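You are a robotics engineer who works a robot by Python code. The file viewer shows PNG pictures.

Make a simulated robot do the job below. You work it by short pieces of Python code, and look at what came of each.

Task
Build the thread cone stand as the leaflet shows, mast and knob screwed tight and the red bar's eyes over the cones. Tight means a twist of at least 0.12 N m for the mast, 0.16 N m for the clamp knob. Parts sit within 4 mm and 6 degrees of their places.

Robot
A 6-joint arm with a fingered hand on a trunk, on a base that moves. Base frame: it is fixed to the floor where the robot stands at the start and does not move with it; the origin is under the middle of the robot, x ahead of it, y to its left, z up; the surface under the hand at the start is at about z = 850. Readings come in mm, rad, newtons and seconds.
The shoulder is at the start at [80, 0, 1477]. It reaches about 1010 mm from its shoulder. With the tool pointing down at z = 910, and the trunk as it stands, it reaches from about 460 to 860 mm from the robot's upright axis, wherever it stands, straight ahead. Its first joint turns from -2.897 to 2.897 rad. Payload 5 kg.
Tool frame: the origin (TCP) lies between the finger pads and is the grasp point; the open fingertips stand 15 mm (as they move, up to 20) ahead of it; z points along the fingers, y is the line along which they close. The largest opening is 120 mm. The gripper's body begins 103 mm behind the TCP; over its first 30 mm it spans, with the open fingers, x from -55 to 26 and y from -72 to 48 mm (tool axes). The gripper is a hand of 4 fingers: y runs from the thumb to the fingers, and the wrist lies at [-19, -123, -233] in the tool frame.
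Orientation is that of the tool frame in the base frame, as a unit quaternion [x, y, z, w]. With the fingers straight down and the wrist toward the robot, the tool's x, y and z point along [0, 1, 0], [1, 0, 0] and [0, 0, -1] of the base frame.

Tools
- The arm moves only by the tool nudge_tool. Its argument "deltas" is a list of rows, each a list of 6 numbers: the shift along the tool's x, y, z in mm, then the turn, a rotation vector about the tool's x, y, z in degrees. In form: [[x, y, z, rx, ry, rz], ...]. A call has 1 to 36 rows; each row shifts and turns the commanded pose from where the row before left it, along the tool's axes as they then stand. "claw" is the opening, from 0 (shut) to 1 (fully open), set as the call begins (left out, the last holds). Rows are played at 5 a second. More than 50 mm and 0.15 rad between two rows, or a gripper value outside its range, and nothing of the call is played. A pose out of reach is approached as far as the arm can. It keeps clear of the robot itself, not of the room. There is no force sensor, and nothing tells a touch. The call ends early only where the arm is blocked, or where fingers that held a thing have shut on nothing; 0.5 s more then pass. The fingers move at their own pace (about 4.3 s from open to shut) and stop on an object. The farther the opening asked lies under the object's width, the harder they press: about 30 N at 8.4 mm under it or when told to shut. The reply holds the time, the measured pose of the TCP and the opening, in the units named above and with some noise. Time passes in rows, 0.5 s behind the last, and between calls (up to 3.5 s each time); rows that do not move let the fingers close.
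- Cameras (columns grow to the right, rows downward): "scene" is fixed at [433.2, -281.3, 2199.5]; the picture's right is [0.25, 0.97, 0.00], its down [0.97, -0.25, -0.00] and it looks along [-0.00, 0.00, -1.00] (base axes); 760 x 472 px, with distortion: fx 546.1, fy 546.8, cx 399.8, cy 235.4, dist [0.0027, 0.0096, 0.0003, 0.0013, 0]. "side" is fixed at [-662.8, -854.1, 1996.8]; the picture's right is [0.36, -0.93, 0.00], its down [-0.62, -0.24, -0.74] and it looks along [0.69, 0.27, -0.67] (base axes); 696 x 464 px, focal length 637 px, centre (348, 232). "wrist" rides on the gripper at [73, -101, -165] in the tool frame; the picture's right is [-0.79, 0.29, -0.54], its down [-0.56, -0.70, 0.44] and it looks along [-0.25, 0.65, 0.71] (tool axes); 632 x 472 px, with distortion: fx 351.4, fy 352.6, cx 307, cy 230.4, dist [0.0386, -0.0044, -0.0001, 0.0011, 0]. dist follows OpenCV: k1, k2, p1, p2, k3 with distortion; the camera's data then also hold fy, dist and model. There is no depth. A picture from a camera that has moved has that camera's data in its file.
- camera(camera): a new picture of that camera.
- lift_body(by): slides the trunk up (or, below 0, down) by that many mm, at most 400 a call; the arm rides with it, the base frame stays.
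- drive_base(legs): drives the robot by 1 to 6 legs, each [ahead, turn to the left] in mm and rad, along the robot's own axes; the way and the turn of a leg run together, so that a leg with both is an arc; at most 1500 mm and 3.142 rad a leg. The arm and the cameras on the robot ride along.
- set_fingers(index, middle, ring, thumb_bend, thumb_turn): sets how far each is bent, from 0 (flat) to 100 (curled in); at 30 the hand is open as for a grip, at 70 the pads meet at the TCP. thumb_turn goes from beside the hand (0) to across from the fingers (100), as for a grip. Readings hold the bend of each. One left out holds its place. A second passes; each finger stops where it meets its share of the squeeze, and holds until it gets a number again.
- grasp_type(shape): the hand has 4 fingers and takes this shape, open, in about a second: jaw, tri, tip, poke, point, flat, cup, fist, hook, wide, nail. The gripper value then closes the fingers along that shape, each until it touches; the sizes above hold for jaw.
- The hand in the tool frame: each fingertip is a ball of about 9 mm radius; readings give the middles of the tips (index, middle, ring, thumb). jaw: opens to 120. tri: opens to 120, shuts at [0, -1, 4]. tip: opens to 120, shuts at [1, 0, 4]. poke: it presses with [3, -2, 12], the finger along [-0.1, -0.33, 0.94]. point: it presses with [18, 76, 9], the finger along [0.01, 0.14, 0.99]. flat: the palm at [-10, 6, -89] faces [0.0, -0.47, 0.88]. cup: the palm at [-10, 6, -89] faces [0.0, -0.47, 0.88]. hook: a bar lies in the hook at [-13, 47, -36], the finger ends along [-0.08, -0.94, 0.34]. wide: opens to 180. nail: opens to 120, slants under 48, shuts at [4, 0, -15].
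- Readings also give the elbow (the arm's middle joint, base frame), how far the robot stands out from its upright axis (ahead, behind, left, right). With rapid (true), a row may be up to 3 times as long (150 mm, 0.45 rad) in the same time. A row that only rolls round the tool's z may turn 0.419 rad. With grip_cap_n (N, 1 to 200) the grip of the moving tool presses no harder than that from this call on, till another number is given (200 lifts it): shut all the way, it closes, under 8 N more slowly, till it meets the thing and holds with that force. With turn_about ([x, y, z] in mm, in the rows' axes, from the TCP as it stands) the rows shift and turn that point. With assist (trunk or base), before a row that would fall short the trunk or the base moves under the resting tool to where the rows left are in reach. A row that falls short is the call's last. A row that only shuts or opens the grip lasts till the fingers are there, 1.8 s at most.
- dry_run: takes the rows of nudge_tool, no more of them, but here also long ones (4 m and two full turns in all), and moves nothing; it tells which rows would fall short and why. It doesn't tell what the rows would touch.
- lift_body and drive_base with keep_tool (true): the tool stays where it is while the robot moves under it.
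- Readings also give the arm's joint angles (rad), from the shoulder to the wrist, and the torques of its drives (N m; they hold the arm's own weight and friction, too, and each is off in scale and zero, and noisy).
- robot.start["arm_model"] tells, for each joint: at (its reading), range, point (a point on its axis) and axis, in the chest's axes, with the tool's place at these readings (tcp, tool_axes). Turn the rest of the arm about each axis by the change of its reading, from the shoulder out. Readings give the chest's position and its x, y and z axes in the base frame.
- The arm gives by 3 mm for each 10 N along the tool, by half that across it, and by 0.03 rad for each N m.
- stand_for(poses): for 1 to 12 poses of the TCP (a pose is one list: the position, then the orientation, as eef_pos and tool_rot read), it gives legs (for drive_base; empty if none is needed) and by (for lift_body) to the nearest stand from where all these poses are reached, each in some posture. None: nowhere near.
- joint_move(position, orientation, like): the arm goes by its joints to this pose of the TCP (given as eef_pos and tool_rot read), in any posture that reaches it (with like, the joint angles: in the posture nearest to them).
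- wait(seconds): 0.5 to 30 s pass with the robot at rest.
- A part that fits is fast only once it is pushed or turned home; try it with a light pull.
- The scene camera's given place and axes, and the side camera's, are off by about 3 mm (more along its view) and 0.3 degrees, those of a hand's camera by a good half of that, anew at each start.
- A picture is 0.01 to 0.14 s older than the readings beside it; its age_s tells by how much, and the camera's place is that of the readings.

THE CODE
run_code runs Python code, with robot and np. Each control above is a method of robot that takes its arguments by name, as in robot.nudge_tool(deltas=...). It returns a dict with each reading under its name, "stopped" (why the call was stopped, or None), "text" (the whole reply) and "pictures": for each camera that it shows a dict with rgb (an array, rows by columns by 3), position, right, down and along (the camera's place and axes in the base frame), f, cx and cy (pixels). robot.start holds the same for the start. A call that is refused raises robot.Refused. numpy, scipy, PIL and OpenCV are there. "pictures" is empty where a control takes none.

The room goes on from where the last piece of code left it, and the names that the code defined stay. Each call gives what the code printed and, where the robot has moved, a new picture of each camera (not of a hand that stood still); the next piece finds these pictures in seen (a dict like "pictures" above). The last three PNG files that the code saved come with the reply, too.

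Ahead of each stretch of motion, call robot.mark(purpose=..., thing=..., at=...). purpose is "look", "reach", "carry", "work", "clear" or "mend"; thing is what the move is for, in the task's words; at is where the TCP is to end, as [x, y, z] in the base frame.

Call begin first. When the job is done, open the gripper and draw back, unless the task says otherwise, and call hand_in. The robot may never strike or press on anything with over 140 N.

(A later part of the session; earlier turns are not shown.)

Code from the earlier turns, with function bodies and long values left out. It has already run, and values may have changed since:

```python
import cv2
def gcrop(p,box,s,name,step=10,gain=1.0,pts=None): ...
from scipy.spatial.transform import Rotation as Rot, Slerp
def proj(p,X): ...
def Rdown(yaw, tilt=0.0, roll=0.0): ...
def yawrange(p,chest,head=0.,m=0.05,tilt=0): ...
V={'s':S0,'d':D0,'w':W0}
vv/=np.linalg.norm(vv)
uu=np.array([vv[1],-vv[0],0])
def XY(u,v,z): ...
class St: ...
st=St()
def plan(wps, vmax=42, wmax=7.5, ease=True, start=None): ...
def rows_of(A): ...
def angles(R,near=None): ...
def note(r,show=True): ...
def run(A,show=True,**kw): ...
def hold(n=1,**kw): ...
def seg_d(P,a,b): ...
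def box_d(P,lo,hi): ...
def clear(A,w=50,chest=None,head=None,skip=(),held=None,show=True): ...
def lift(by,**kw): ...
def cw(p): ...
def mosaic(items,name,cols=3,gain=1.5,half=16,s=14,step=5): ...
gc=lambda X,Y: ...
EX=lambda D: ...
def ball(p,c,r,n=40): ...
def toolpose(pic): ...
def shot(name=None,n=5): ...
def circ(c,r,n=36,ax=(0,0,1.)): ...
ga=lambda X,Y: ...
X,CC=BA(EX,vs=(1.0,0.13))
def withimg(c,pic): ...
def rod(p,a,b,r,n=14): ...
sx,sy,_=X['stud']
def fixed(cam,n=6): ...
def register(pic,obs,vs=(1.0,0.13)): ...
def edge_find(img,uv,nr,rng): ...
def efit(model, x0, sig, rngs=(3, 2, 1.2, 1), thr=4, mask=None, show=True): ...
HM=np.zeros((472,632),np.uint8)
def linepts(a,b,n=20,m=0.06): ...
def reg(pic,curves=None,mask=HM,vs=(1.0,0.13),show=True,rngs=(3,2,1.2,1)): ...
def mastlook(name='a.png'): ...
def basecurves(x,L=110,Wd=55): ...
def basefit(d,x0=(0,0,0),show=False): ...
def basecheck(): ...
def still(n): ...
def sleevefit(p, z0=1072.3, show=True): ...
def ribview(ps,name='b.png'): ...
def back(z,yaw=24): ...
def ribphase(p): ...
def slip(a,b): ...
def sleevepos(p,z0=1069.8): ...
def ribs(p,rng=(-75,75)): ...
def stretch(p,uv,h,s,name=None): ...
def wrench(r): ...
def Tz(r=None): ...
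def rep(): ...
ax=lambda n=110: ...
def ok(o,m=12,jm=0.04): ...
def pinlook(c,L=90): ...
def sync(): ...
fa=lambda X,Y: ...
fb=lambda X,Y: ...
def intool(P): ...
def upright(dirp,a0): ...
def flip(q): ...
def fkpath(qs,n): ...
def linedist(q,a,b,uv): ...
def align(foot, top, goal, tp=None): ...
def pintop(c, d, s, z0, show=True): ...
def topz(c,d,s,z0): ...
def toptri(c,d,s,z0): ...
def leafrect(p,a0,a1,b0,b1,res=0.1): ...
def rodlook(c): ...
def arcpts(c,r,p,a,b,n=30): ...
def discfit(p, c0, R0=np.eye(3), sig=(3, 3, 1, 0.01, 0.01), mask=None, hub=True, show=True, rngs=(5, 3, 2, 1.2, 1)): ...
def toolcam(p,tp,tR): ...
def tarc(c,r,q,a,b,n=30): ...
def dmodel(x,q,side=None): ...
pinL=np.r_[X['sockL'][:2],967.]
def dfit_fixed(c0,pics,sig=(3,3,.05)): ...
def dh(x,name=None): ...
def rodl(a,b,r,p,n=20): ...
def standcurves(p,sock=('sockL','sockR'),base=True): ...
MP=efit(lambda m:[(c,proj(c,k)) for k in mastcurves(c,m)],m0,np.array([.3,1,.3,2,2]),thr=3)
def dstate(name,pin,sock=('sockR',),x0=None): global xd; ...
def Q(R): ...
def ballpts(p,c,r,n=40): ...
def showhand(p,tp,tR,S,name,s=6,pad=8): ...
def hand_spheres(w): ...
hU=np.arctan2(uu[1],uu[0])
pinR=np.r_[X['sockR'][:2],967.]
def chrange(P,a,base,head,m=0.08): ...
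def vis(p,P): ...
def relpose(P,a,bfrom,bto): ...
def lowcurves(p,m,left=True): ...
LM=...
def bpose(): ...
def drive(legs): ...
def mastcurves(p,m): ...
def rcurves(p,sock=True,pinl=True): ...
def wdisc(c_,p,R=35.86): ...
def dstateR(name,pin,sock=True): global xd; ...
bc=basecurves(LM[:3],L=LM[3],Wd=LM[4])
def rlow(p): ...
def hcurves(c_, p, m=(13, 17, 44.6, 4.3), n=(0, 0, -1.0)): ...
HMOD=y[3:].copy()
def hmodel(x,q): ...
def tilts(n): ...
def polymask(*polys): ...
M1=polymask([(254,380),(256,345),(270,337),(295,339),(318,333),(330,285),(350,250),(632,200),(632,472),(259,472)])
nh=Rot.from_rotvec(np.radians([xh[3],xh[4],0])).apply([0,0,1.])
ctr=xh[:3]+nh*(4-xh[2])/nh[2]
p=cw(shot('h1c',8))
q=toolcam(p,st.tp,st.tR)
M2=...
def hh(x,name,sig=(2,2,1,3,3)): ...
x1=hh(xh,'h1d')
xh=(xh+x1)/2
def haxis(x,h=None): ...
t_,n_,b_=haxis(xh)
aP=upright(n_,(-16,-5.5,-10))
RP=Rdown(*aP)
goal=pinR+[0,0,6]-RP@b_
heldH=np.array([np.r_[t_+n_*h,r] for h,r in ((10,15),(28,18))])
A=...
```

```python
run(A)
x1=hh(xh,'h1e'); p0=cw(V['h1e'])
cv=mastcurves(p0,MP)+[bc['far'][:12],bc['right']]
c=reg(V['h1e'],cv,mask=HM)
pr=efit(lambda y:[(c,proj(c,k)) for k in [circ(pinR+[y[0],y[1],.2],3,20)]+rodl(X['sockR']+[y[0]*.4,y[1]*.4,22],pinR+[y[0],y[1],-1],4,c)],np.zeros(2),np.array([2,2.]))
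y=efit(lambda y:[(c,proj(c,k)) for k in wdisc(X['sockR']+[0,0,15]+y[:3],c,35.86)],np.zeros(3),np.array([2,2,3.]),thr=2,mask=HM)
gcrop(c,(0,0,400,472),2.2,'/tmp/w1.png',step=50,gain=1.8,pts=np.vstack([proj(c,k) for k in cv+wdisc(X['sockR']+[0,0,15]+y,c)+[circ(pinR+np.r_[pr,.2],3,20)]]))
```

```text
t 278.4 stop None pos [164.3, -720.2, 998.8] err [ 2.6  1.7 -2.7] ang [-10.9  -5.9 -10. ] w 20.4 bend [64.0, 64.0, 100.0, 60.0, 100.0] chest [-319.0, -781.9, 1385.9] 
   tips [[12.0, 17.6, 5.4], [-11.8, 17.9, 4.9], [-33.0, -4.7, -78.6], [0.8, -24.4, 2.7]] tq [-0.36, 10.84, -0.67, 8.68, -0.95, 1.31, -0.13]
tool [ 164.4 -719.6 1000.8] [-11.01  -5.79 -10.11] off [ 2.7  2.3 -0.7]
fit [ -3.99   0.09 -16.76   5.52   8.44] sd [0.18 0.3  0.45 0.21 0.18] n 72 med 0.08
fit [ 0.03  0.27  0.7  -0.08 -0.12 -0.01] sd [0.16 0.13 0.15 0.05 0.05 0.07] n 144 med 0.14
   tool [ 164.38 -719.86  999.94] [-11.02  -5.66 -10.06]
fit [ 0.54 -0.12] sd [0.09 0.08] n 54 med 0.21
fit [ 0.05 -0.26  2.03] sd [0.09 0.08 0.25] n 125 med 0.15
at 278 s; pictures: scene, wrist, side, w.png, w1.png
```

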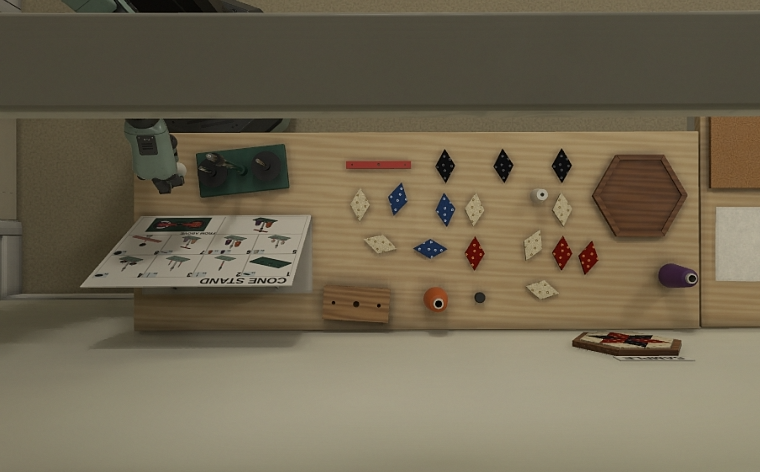

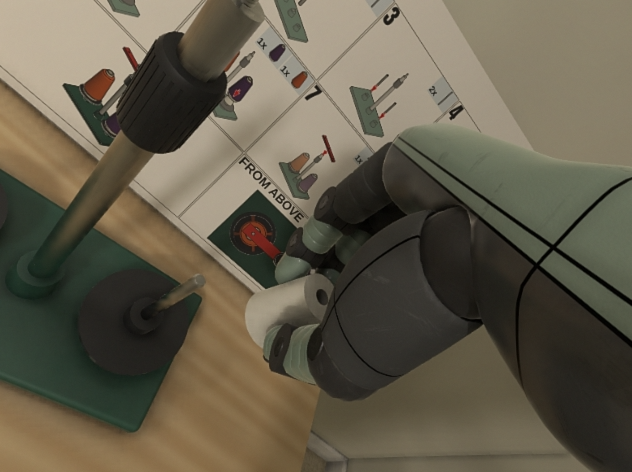

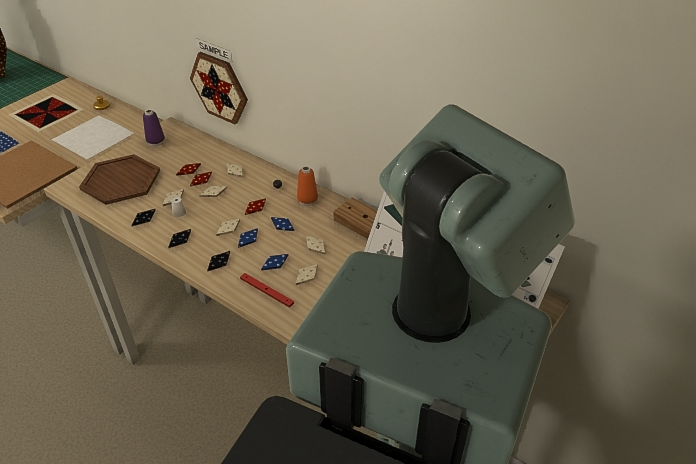

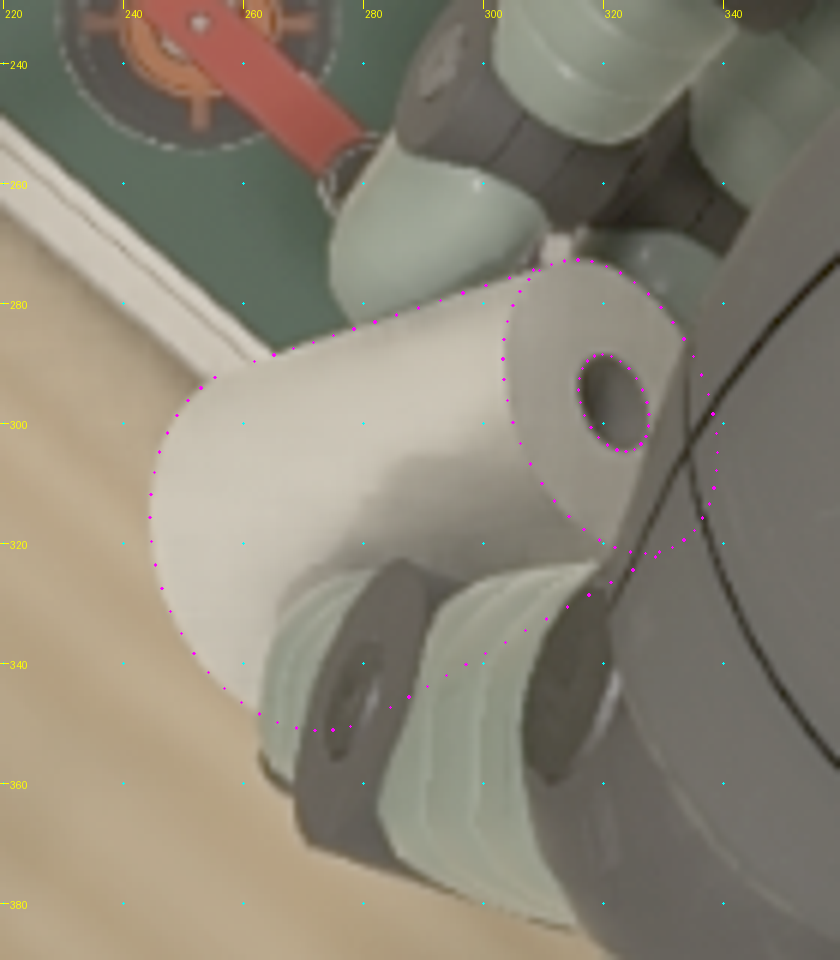

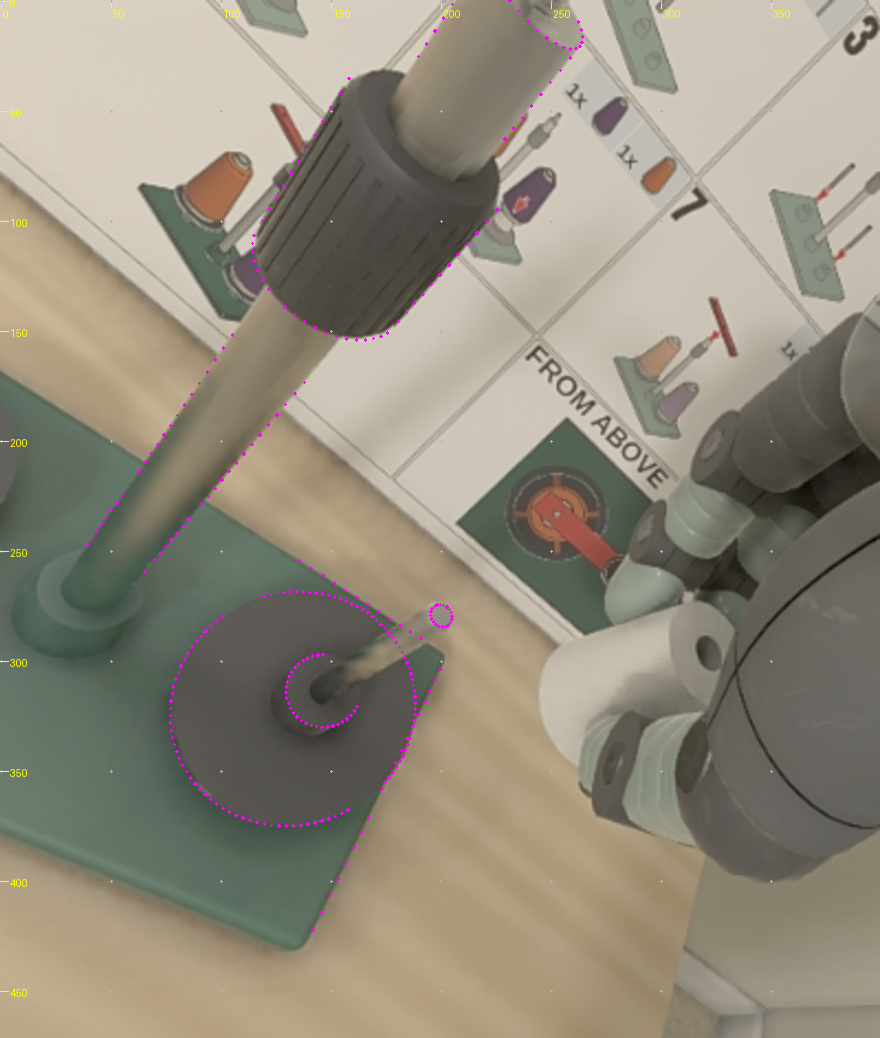

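```python
xh=x1; t_,n_,b_=haxis(xh); pR=pinR+np.r_[pr,0.2]
aP=upright(n_,(-15,-5.5,-8.4))+[0,0.2,0.2]; RP=Rdown(*aP)
goal=pR+[0,0,4.5]-RP@b_-np.array([1.8,1.0,-1.0])
A=plan([(goal,aP)],vmax=20); o=clear(A,22,held=heldH)
run(A)
def hstate(name,pin,cvf):
    global xh
    xh=hh(xh,name); c=reg(V[name],cvf(cw(V[name])),mask=HM); t_,n_,b_=haxis(xh)
    top=c['tp']+c['tR']@t_; bot=c['tp']+c['tR']@b_; print('top',(top-pin).round(2),'bot',(bot-pin).round(2))
    gcrop(c,(0,0,400,472),2.2,'/tmp/w1.png',step=50,gain=1.8,pts=np.vstack([proj(c,k) for k in cvf(c)])); return c,top,bot
cvR=lambda p:mastcurves(p,MP)+[bc['far'][16:26],bc['right'][10:],arcpts(np.array([sx,sy,LM[7]]),LM[6],p,-80,80)]
c,top,bot=hstate('h1f',pR,cvR)
```

```text
4 rows {'jm': (0.11, 3, 4), 'mast': (18.46, 3, 12), 'sleeve': (23.21, 3, 12), 'pin2': (3.64, 3, 24), 'stud': (20.99, 3, 12)}
t 279.5 stop None pos [170.5, -671.9, 999.3] err [ 1.4  1.7 -1.1] ang [-14.9  -5.6  -8.6] w 20.4 bend [64.0, 64.0, 100.0, 60.0, 100.0] chest [-318.8, -781.6, 1385.9] 
   tips [[12.0, 17.6, 5.4], [-11.8, 17.9, 4.9], [-33.0, -4.7, -78.6], [0.8, -24.4, 2.7]] tq [0.05, 12.17, -1.09, 9.57, -1.07, 1.19, -0.14]
tool [ 171.2 -672.   999.3] [-15.05  -5.57  -8.47] off [ 2.1  1.5 -1.1]
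fit [ -3.98   0.05 -16.85   5.61   8.44] sd [0.18 0.31 0.46 0.22 0.18] n 72 med 0.09
fit [ 0.88  0.52  0.2  -0.02 -0.04 -0.05] sd [0.16 0.19 0.16 0.08 0.06 0.07] n 175 med 0.16
   tool [ 170.88 -672.97  999.45] [-15.02  -5.51  -8.49]
top [-0.04 -0.48 49.42] bot [-0.1  -0.47  4.66]
at 280 s; pictures: scene, wrist, side, w.png, w1.png
```

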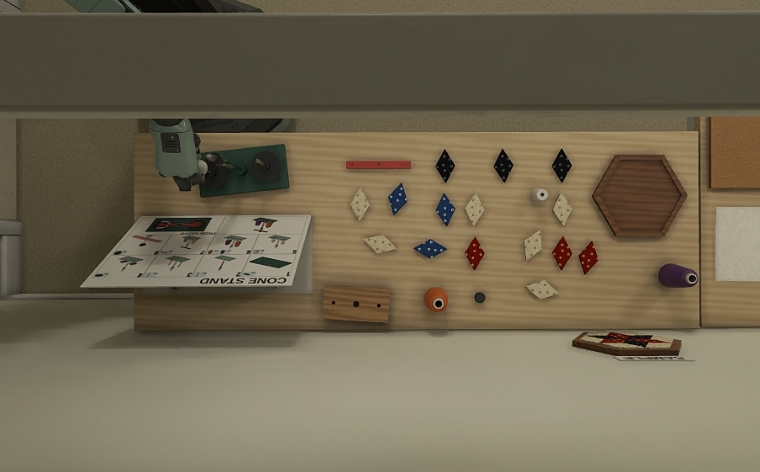

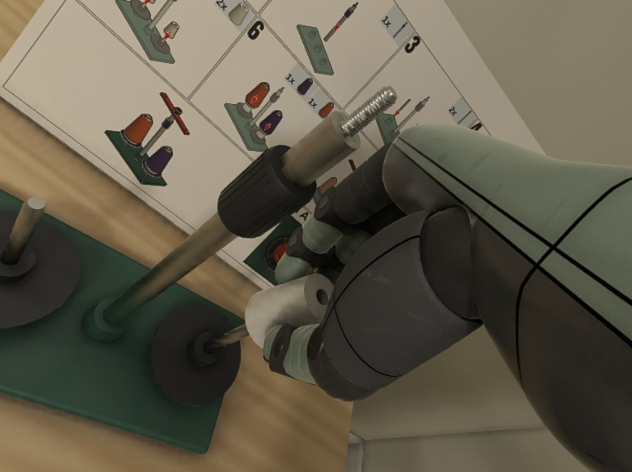

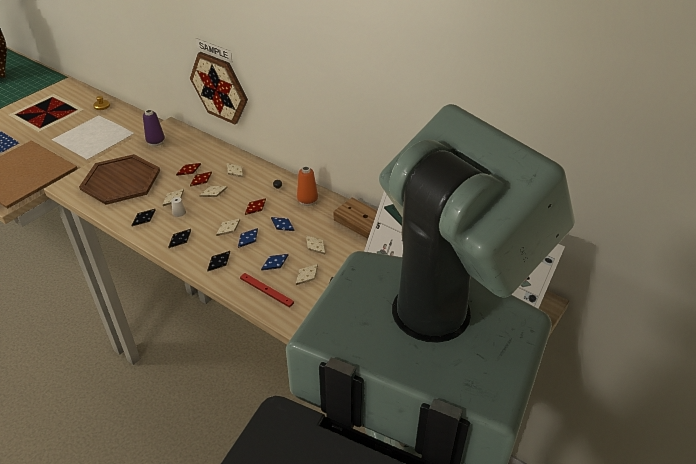

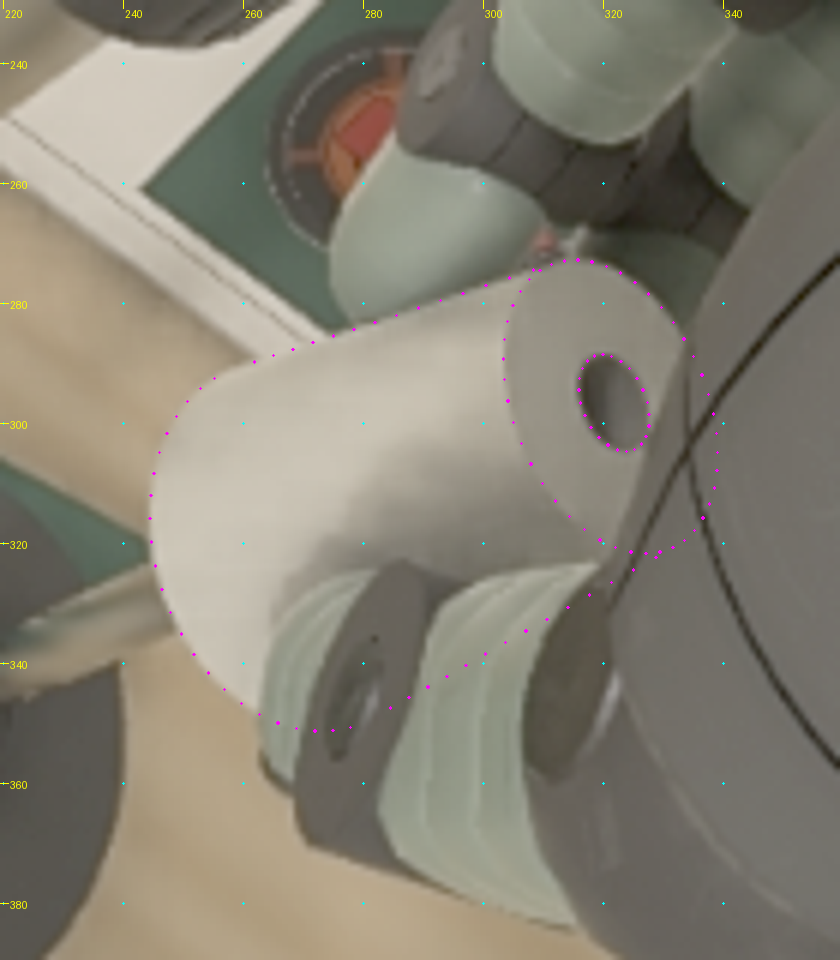

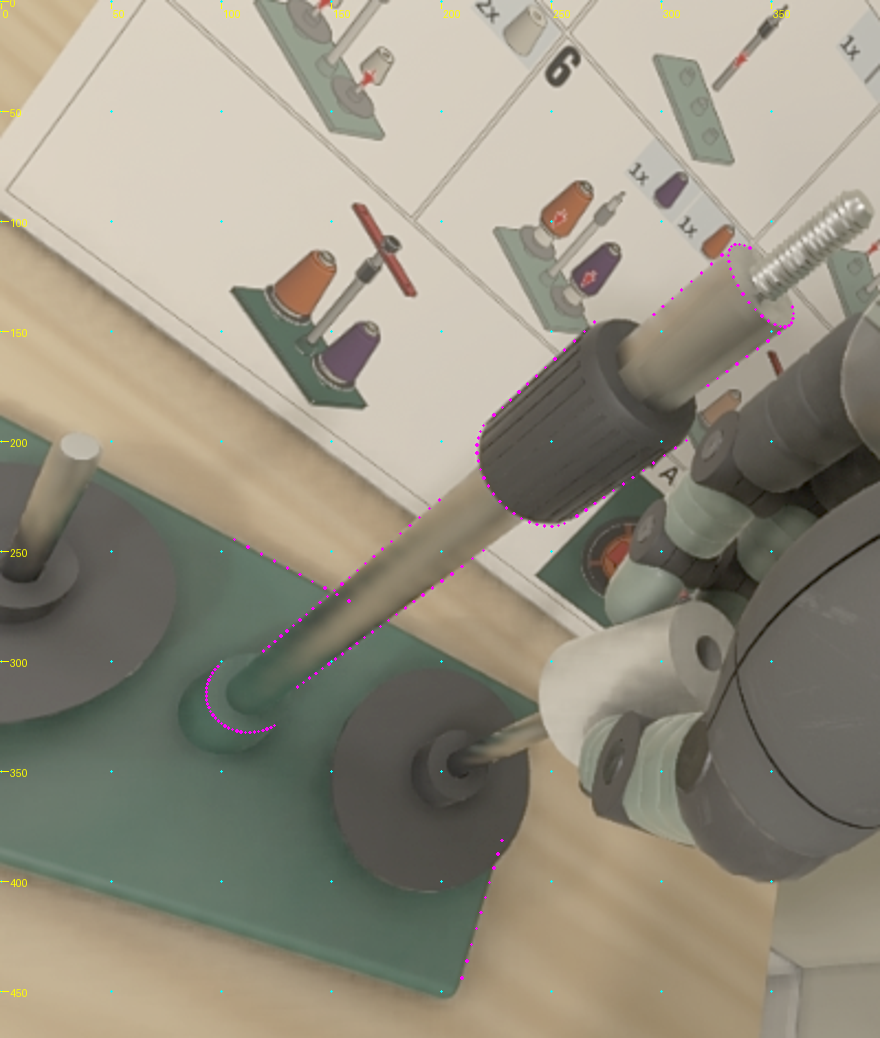

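```python
b=np.r_[st.p,st.a]
run(np.array([b+[-0.5,0.2,dz,0,0,0] for dz in (-1.5,-3,-4.3,-5.5,-7,-9,-11.5)]))
c,top,bot=hstate('h1g',pinR,cvR)
```

```text
t 281.2 stop None pos [171.1, -670.9, 988.1] err [ 2.5  2.5 -0.8] ang [-14.9  -5.5  -8.5] w 20.4 bend [64.0, 64.0, 100.0, 60.0, 100.0] chest [-319.0, -781.6, 1385.9] 
   tips [[12.0, 17.6, 5.4], [-11.8, 17.9, 4.9], [-33.0, -4.7, -78.6], [0.8, -24.4, 2.7]] tq [-0.39, 12.07, -0.62, 9.46, -1.13, 1.37, -0.05]
tool [ 170.8 -671.2  987.2] [-14.95  -5.46  -8.52] off [ 2.2  2.1 -1.6]
fit [ -3.93  -0.06 -16.97   5.47   8.41] sd [0.18 0.31 0.45 0.22 0.18] n 72 med 0.1
fit [ 0.92 -0.05 -0.   -0.13  0.11 -0.03] sd [0.17 0.21 0.17 0.08 0.06 0.07] n 157 med 0.21
   tool [ 170.52 -672.32  988.01] [-15.05  -5.42  -8.64]
top [ 0.08  0.18 38.29] bot [ 0.02  0.04 -6.47]
at 281 s; pictures: scene, wrist, side, w.png, w1.png
```

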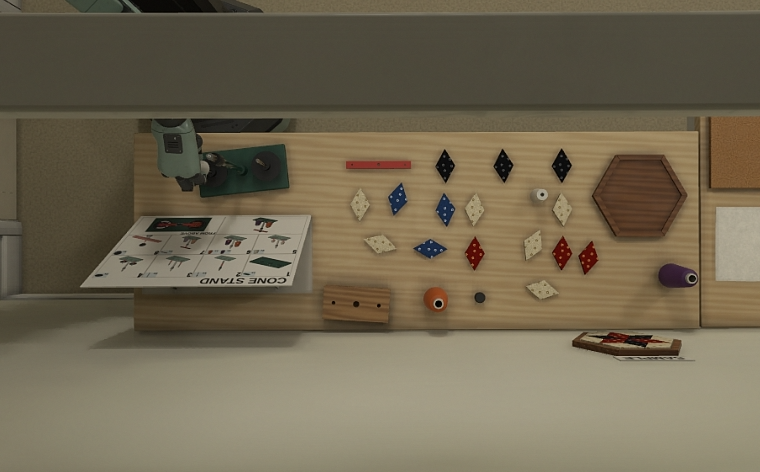

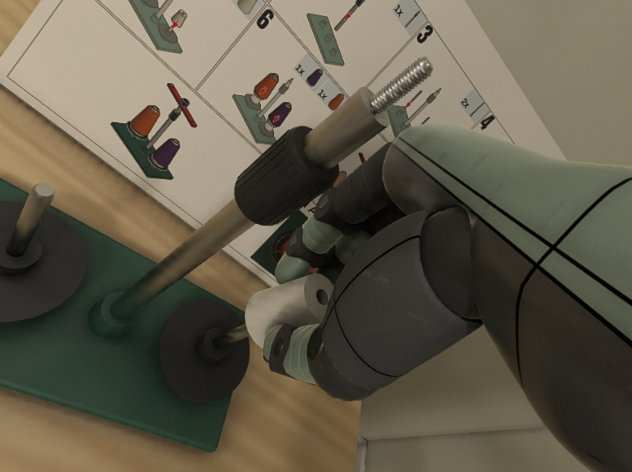

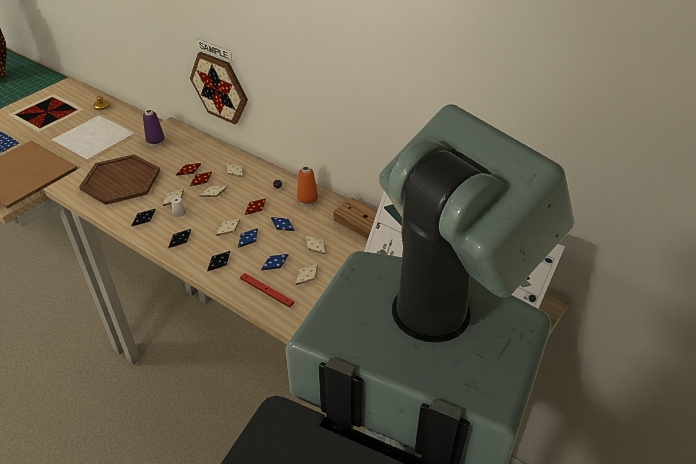

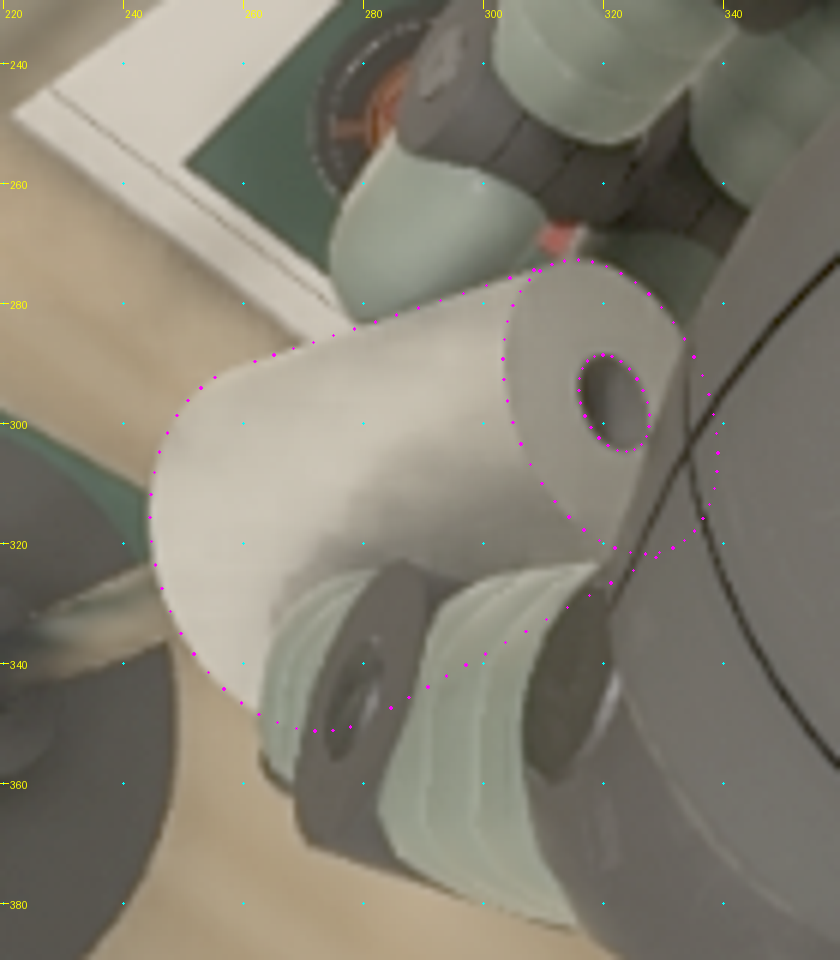

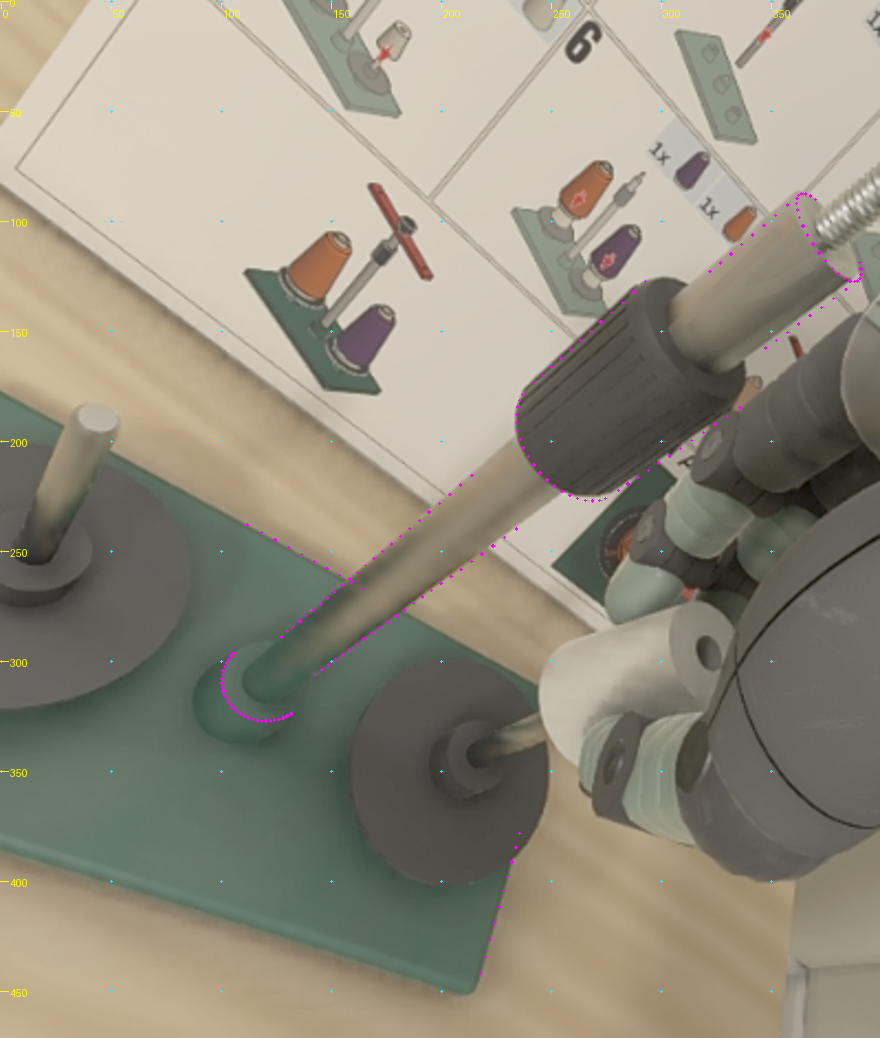

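```python
run(plan([(st.p+[-0.7,-0.3,-61.3],st.a+[0,0,0.3])],vmax=9))
cvRl=lambda p:mastcurves(p,MP)[:2]+[mastcurves(p,MP)[-1],bc['far'][16:26],bc['right'][12:],arcpts(np.array([sx,sy,LM[7]]),LM[6],p,-80,80),circ(pinL+[-.27,.98,.2],3,20)]
c,top,bot=hstate('h1h',X['sockR'],cvRl)
```

```text
t 283.3 stop None pos [169.4, -673.0, 926.8] err [ 1.5  0.7 -0.8] ang [-15.   -5.4  -8. ] w 20.3 bend [64.0, 64.0, 100.0, 61.0, 100.0] chest [-319.1, -781.6, 1385.9] 
   tips [[12.0, 17.6, 5.4], [-10.7, 18.1, 4.5], [-33.0, -4.7, -78.6], [0.7, -23.6, 4.6]] tq [-0.53, 9.47, -1.11, 10.13, -1.26, 1.07, -0.08]
tool [ 170.  -673.7  927.4] [-15.04  -5.46  -8.1 ] off [ 2.1 -0.1 -0.2]
fit [ -4.     0.07 -16.74   5.58   8.86] sd [0.19 0.32 0.47 0.21 0.18] n 70 med 0.11
fit [ 1.41 -0.31 -0.38 -0.21 -0.28  0.07] sd [0.19 0.15 0.17 0.06 0.07 0.06] n 111 med 0.13
   tool [ 169.35 -673.9   927.77] [-15.12  -5.17  -7.91]
top [-0.95 -1.76 62.59] bot [-1.05 -0.95 17.83]
at 283 s; pictures: scene, wrist, side, w.png, w1.png
```

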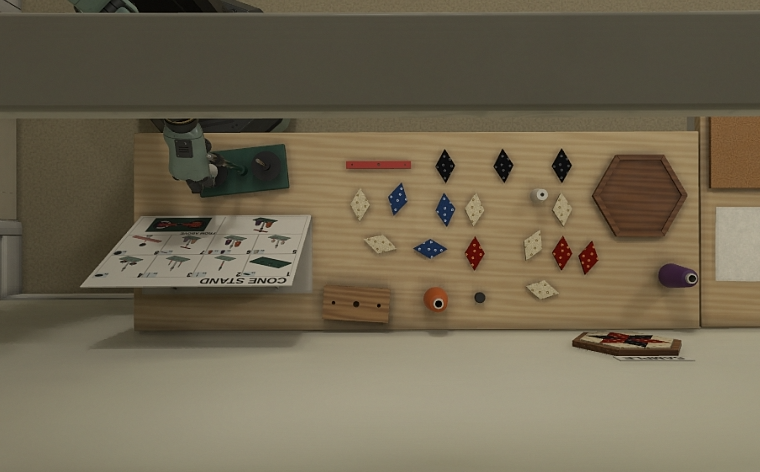

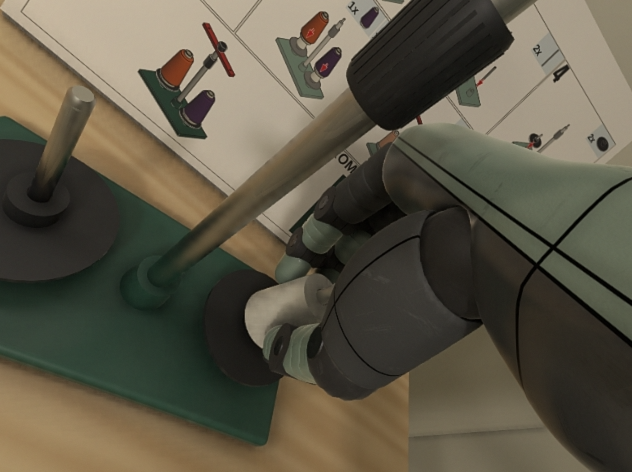

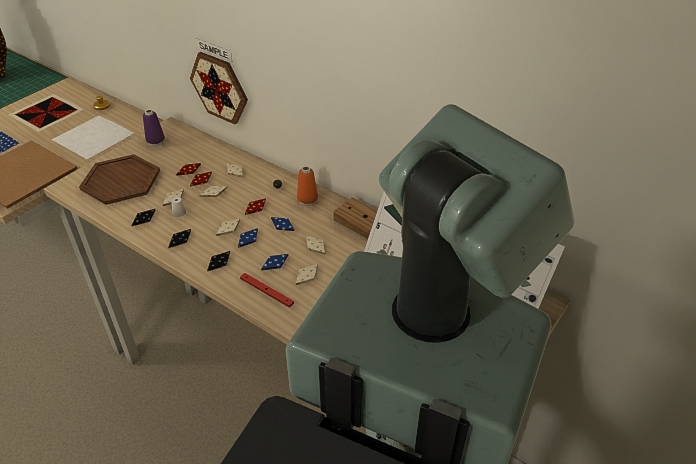

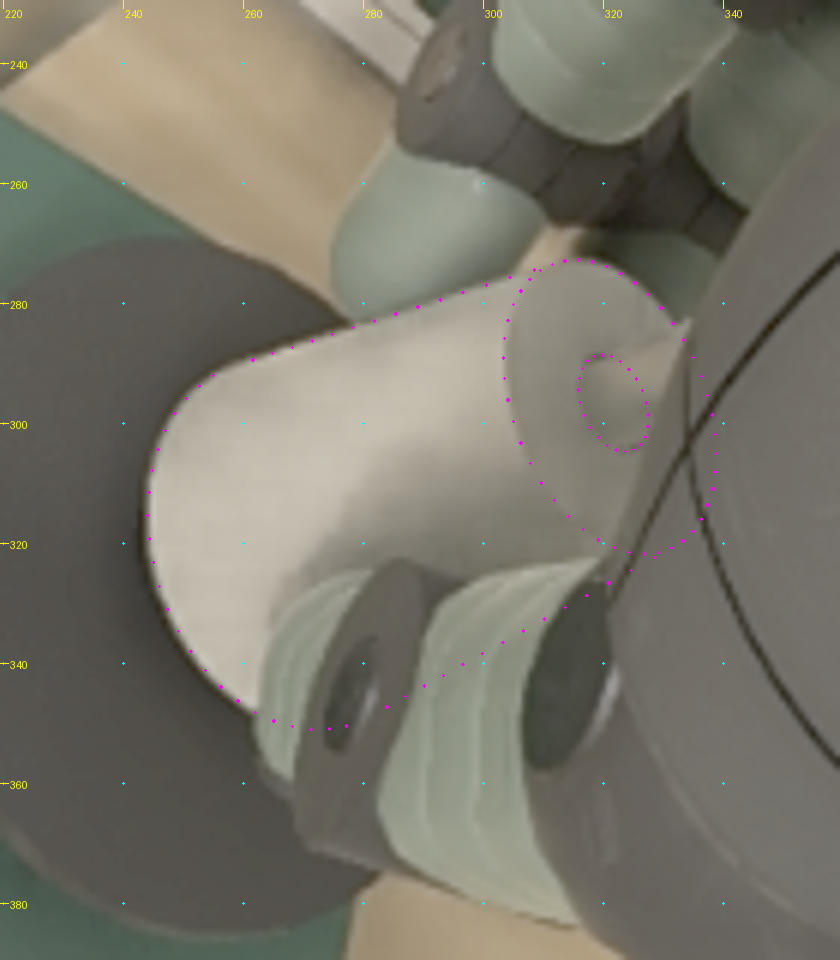

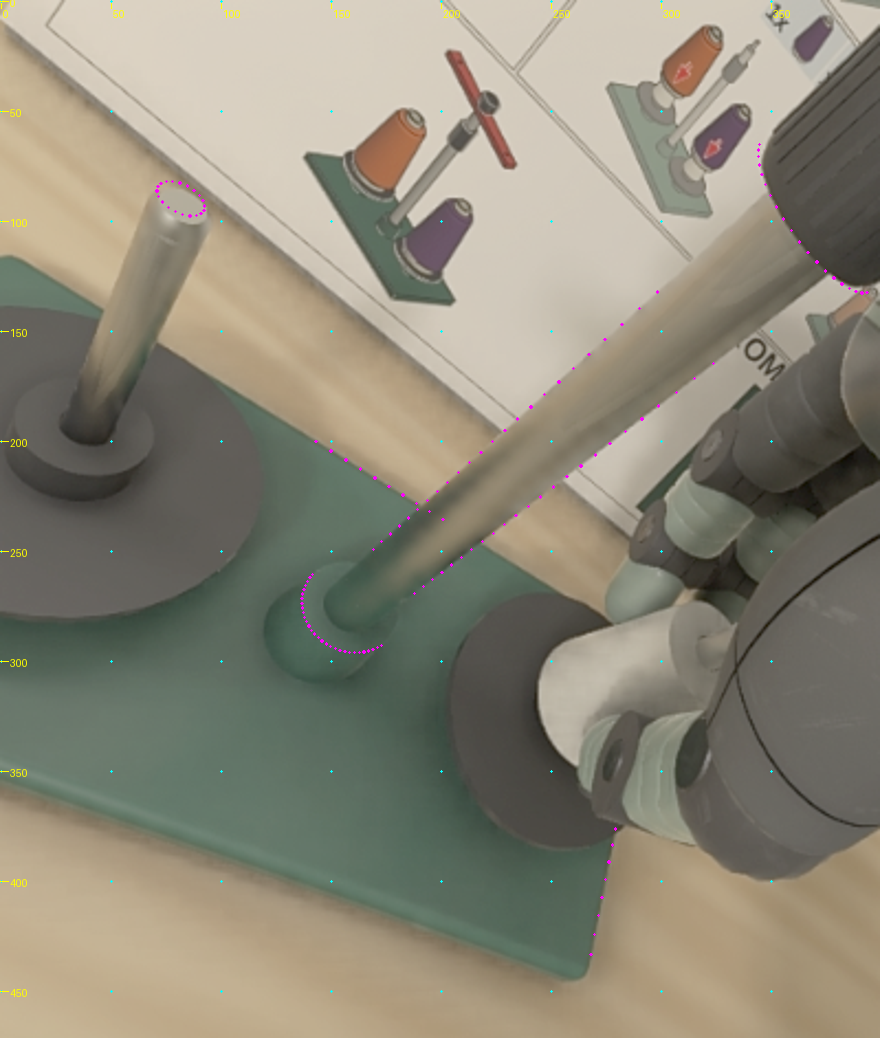

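```python
run(still(1)+[0.4,0.6,-1.5,0,0,0],show=False)
robot.mark(purpose='clear',thing='first cone holder',at=[168,-680,1000])
hold(1,claw=0.4)
p=cw(shot('h1i',8)); c=reg(V['h1i'],cvRl(p),mask=HM); q=toolcam(c,c['tp'],c['tR'])
x=efit(lambda x:hmodel(x,q),xh+[0,0,1,0,0],np.array([2,2,3,2,2]),mask=M1,rngs=(4,3,2,1.2,1),thr=1.5); t_,n_,b_=haxis(x)
print((c['tp']+c['tR']@t_-X['sockR']).round(2),(c['tp']+c['tR']@b_-X['sockR']).round(2))
gcrop(c,(190,230,360,400),6,'/tmp/w.png',step=20,gain=2.0,pts=np.vstack([m[1] for m in hmodel(x,q)]))
```

```text
t 285.5 stop None pos [168.9, -671.6, 924.4] err [ 0.6  1.5 -1.7] ang [-15.   -5.4  -8. ] w 45.7 bend [54.0, 54.0, 95.0, 55.0, 100.0] chest [-319.0, -781.6, 1385.9] 
   tips [[10.5, 33.3, 5.6], [-11.5, 32.9, 4.9], [-33.2, -7.6, -66.9], [0.2, -34.1, 3.9]] tq [-0.45, 10.35, -0.89, 10.39, -1.29, 1.14, -0.06]
tool [ 169.5 -673.2  924.8] [-15.11  -5.53  -8.01] off [ 1.2 -0.2 -1.2]
fit [ 0.5  -0.73  0.12 -0.07 -0.17 -0.11] sd [0.2  0.15 0.17 0.06 0.07 0.06] n 102 med 0.12
   tool [ 169.92 -673.05  924.99] [-15.02  -5.34  -7.98]
fit [ -4.63   1.16 -17.54   5.9    8.4 ] sd [0.21 0.35 0.51 0.25 0.19] n 71 med 0.16
[ 0.41 -1.64 60.79] [ 0.09 -1.2  16.03]
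at 286 s; pictures: scene, wrist, side, w.png
```

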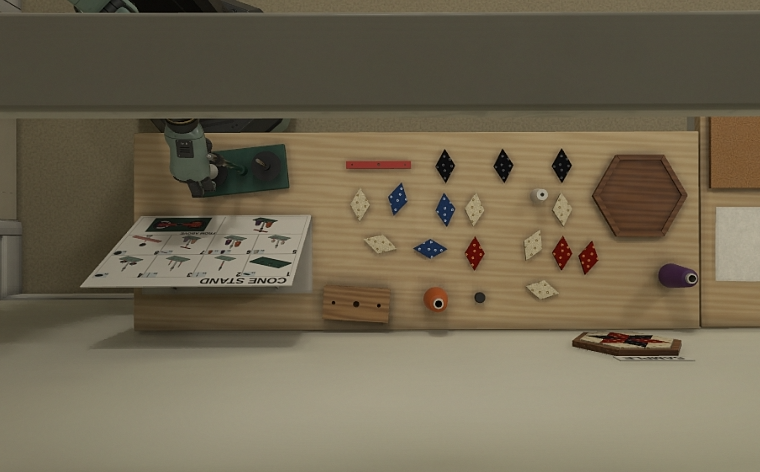

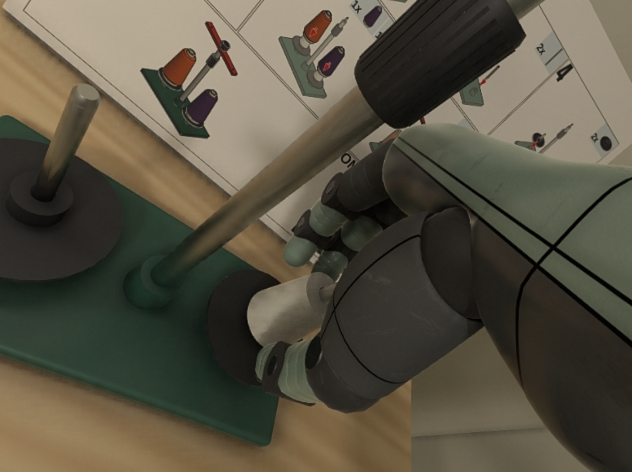

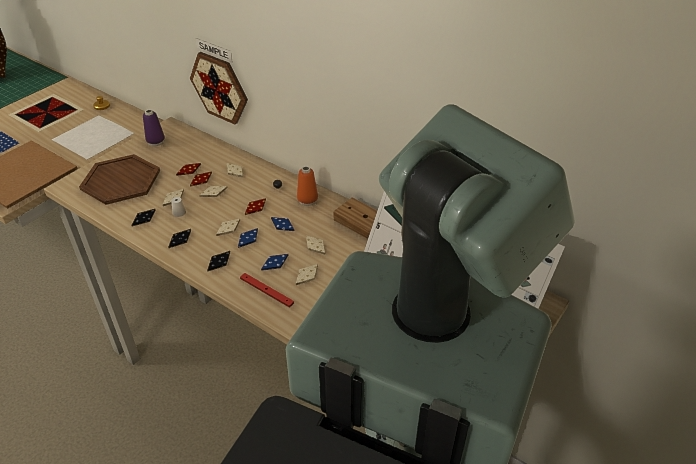

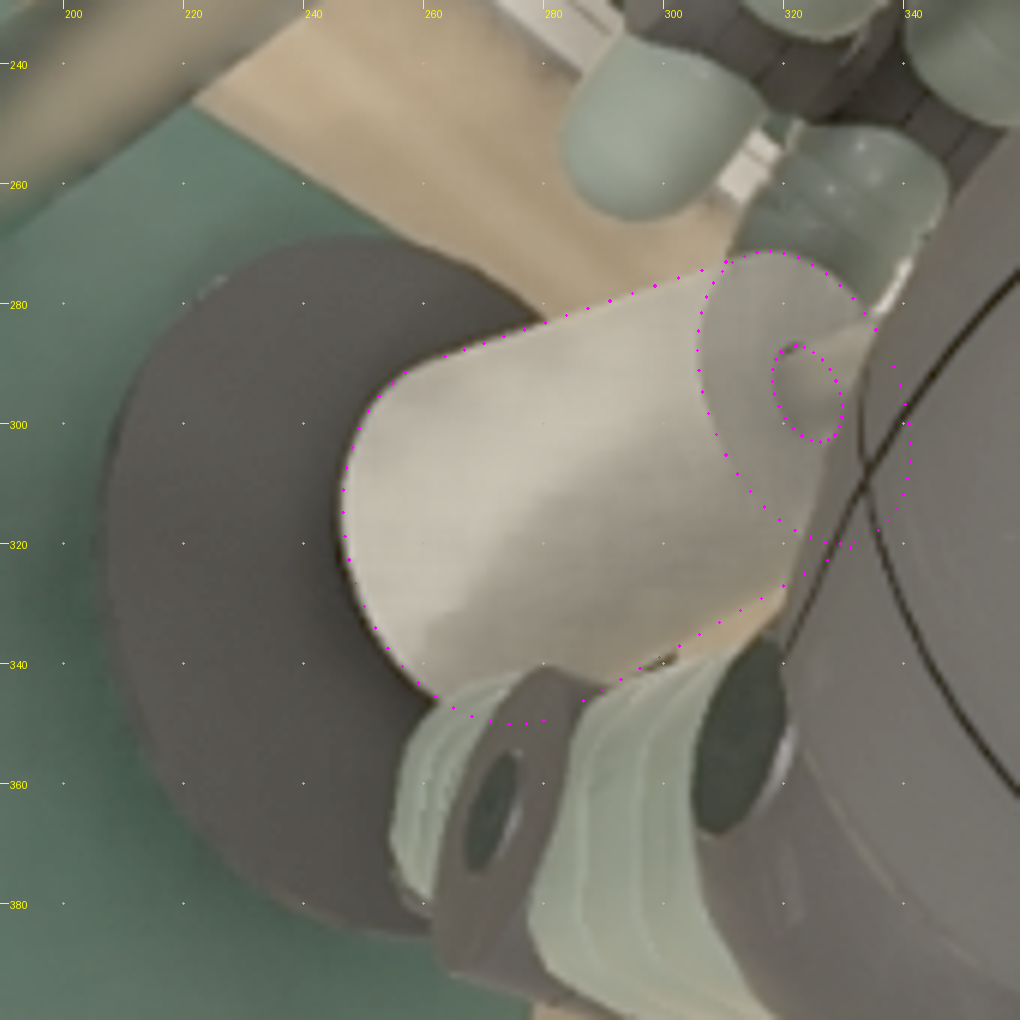

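```python
H2=X['hold2']; Or=X['orange']; Pu=X['purple']; Kn=X['knob']; Bm=X['barmid']
def best(P,yaws,b_,h_,tilt=-1.5):
    rs=[(chrange(P,(y,tilt,0),b_,h_,0.06),y) for y in yaws]; return [(y,r) for r,y in rs]
for (u_,v_,hh_) in [(0,0,14),(-5,-70,14),(-15,-140,14),(-25,-210,14),(-60,-140,14),(-15,-140,40)]:
    b_=XY(u_,v_,0); h_=hU+np.radians(hh_); print(u_,v_,hh_)
    print('  H2',best(H2-[0,0,15],(-10,-60,-100),b_,h_),'HL',best(np.r_[pinL[:2],1001],(-176,),b_,h_),best(np.r_[pinL[:2],925],(-176,),b_,h_))
    print('  Or',best(Or-[0,0,15],(-60,-100,-120),b_,h_),'OL',best(np.r_[pinL[:2],1068],(-160,-170,-180),b_,h_))
    print('  Pu',best(Pu-[0,0,15],(-30,0,25),b_,h_),'PR',best(np.r_[pinR[:2],1068],(-30,-14),b_,h_),best(np.r_[pinR[:2],982],(-30,-14),b_,h_))
    print('  bar',best(Bm-[0,0,12],(-14.5,-194.5),b_,h_,0),best(np.r_[sx,sy,1100],(-8.6,-188.6),b_,h_,0),'knob',best(Kn,(-14,-60),b_,h_),yawrange([sx,sy,1118],np.r_[b_[:2],1555],h_))
```

```text
0 0 14
  H2 [(-10, (1330, 1560)), (-60, (1420, 1560)), (-100, None)] HL [(-176, (1550, 1560))] [(-176, (1470, 1560))]
  Or [(-60, (1270, 1560)), (-100, (1400, 1560)), (-120, (1480, 1560))] OL [(-160, (1550, 1560)), (-170, None), (-180, None)]
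  Pu [(-30, (1200, 1560)), (0, (1200, 1560)), (25, (1200, 1560))] PR [(-30, (1270, 1560)), (-14, (1320, 1560))] [(-30, (1200, 1560)), (-14, (1240, 1560))]
  bar [(-14.5, (1290, 1560)), (-194.5, None)] [(-8.6, (1470, 1560)), (-188.6, None)] knob [(-14, (1200, 1560)), (-60, (1220, 1560))] [(-160, 15)]
-5 -70 14
  H2 [(-10, (1270, 1560)), (-60, (1450, 1560)), (-100, None)] HL [(-176, None)] [(-176, (1520, 1560))]
  Or [(-60, (1280, 1560)), (-100, (1430, 1560)), (-120, (1500, 1560))] OL [(-160, None), (-170, None), (-180, None)]
  Pu [(-30, (1200, 1470)), (0, (1200, 1560)), (25, (1200, 1560))] PR [(-30, (1360, 1560)), (-14, (1410, 1560))] [(-30, (1270, 1560)), (-14, (1320, 1560))]
  bar [(-14.5, (1310, 1560)), (-194.5, None)] [(-8.6, (1520, 1560)), (-188.6, None)] knob [(-14, (1200, 1560)), (-60, (1230, 1560))] [(-145, 0)]
-15 -140 14
  H2 [(-10, (1270, 1560)), (-60, (1460, 1560)), (-100, (1560, 1560))] HL [(-176, None)] [(-176, None)]
  Or [(-60, (1290, 1560)), (-100, (1450, 1560)), (-120, (1500, 1560))] OL [(-160, None), (-170, None), (-180, None)]
  Pu [(-30, None), (0, (1200, 1430)), (25, (1200, 1470))] PR [(-30, (1410, 1560)), (-14, (1450, 1560))] [(-30, (1320, 1560)), (-14, (1360, 1560))]
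  bar [(-14.5, (1350, 1560)), (-194.5, None)] [(-8.6, (1540, 1560)), (-188.6, None)] knob [(-14, (1200, 1560)), (-60, (1230, 1560))] [(-135, -10)]
-25 -210 14
  H2 [(-10, (1260, 1560)), (-60, (1450, 1560)), (-100, (1520, 1560))] HL [(-176, None)] [(-176, None)]
  Or [(-60, (1300, 1560)), (-100, (1450, 1560)), (-120, (1490, 1530))] OL [(-160, None), (-170, None), (-180, None)]
  Pu [(-30, None), (0, None), (25, (1200, 1210))] PR [(-30, (1430, 1560)), (-14, (1470, 1560))] [(-30, (1350, 1560)), (-14, (1390, 1560))]
  bar [(-14.5, (1360, 1560)), (-194.5, None)] [(-8.6, (1550, 1560)), (-188.6, None)] knob [(-14, (1200, 1560)), (-60, (1220, 1560))] [(-120, -10)]
-60 -140 14
  H2 [(-10, (1250, 1560)), (-60, (1420, 1560)), (-100, (1540, 1560))] HL [(-176, None)] [(-176, None)]
  Or [(-60, (1250, 1560)), (-100, (1400, 1560)), (-120, (1450, 1520))] OL [(-160, None), (-170, None), (-180, None)]
  Pu [(-30, None), (0, (1200, 1340)), (25, (1200, 1390))] PR [(-30, (1380, 1560)), (-14, (1420, 1560))] [(-30, (1290, 1560)), (-14, (1330, 1560))]
  bar [(-14.5, (1320, 1560)), (-194.5, None)] [(-8.6, (1510, 1560)), (-188.6, None)] knob [(-14, (1200, 1560)), (-60, (1200, 1560))] [(-130, 0)]
-15 -140 40
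  H2 [(-10, (1260, 1560)), (-60, (1440, 1560)), (-100, (1560, 1560))] HL [(-176, None)] [(-176, (1550, 1560))]
  Or [(-60, (1270, 1560)), (-100, (1420, 1560)), (-120, (1480, 1560))] OL [(-160, None), (-170, None), (-180, None)]
  Pu [(-30, (1200, 1310)), (0, (1200, 1470)), (25, (1200, 1500))] PR [(-30, (1370, 1560)), (-14, (1420, 1560))] [(-30, (1290, 1560)), (-14, (1330, 1560))]
  bar [(-14.5, (1320, 1560)), (-194.5, None)] [(-8.6, (1520, 1560)), (-188.6, None)] knob [(-14, (1200, 1560)), (-60, (1210, 1560))] [(-140, 0)]
at 286 s; pictures: none, as the robot has not moved
```

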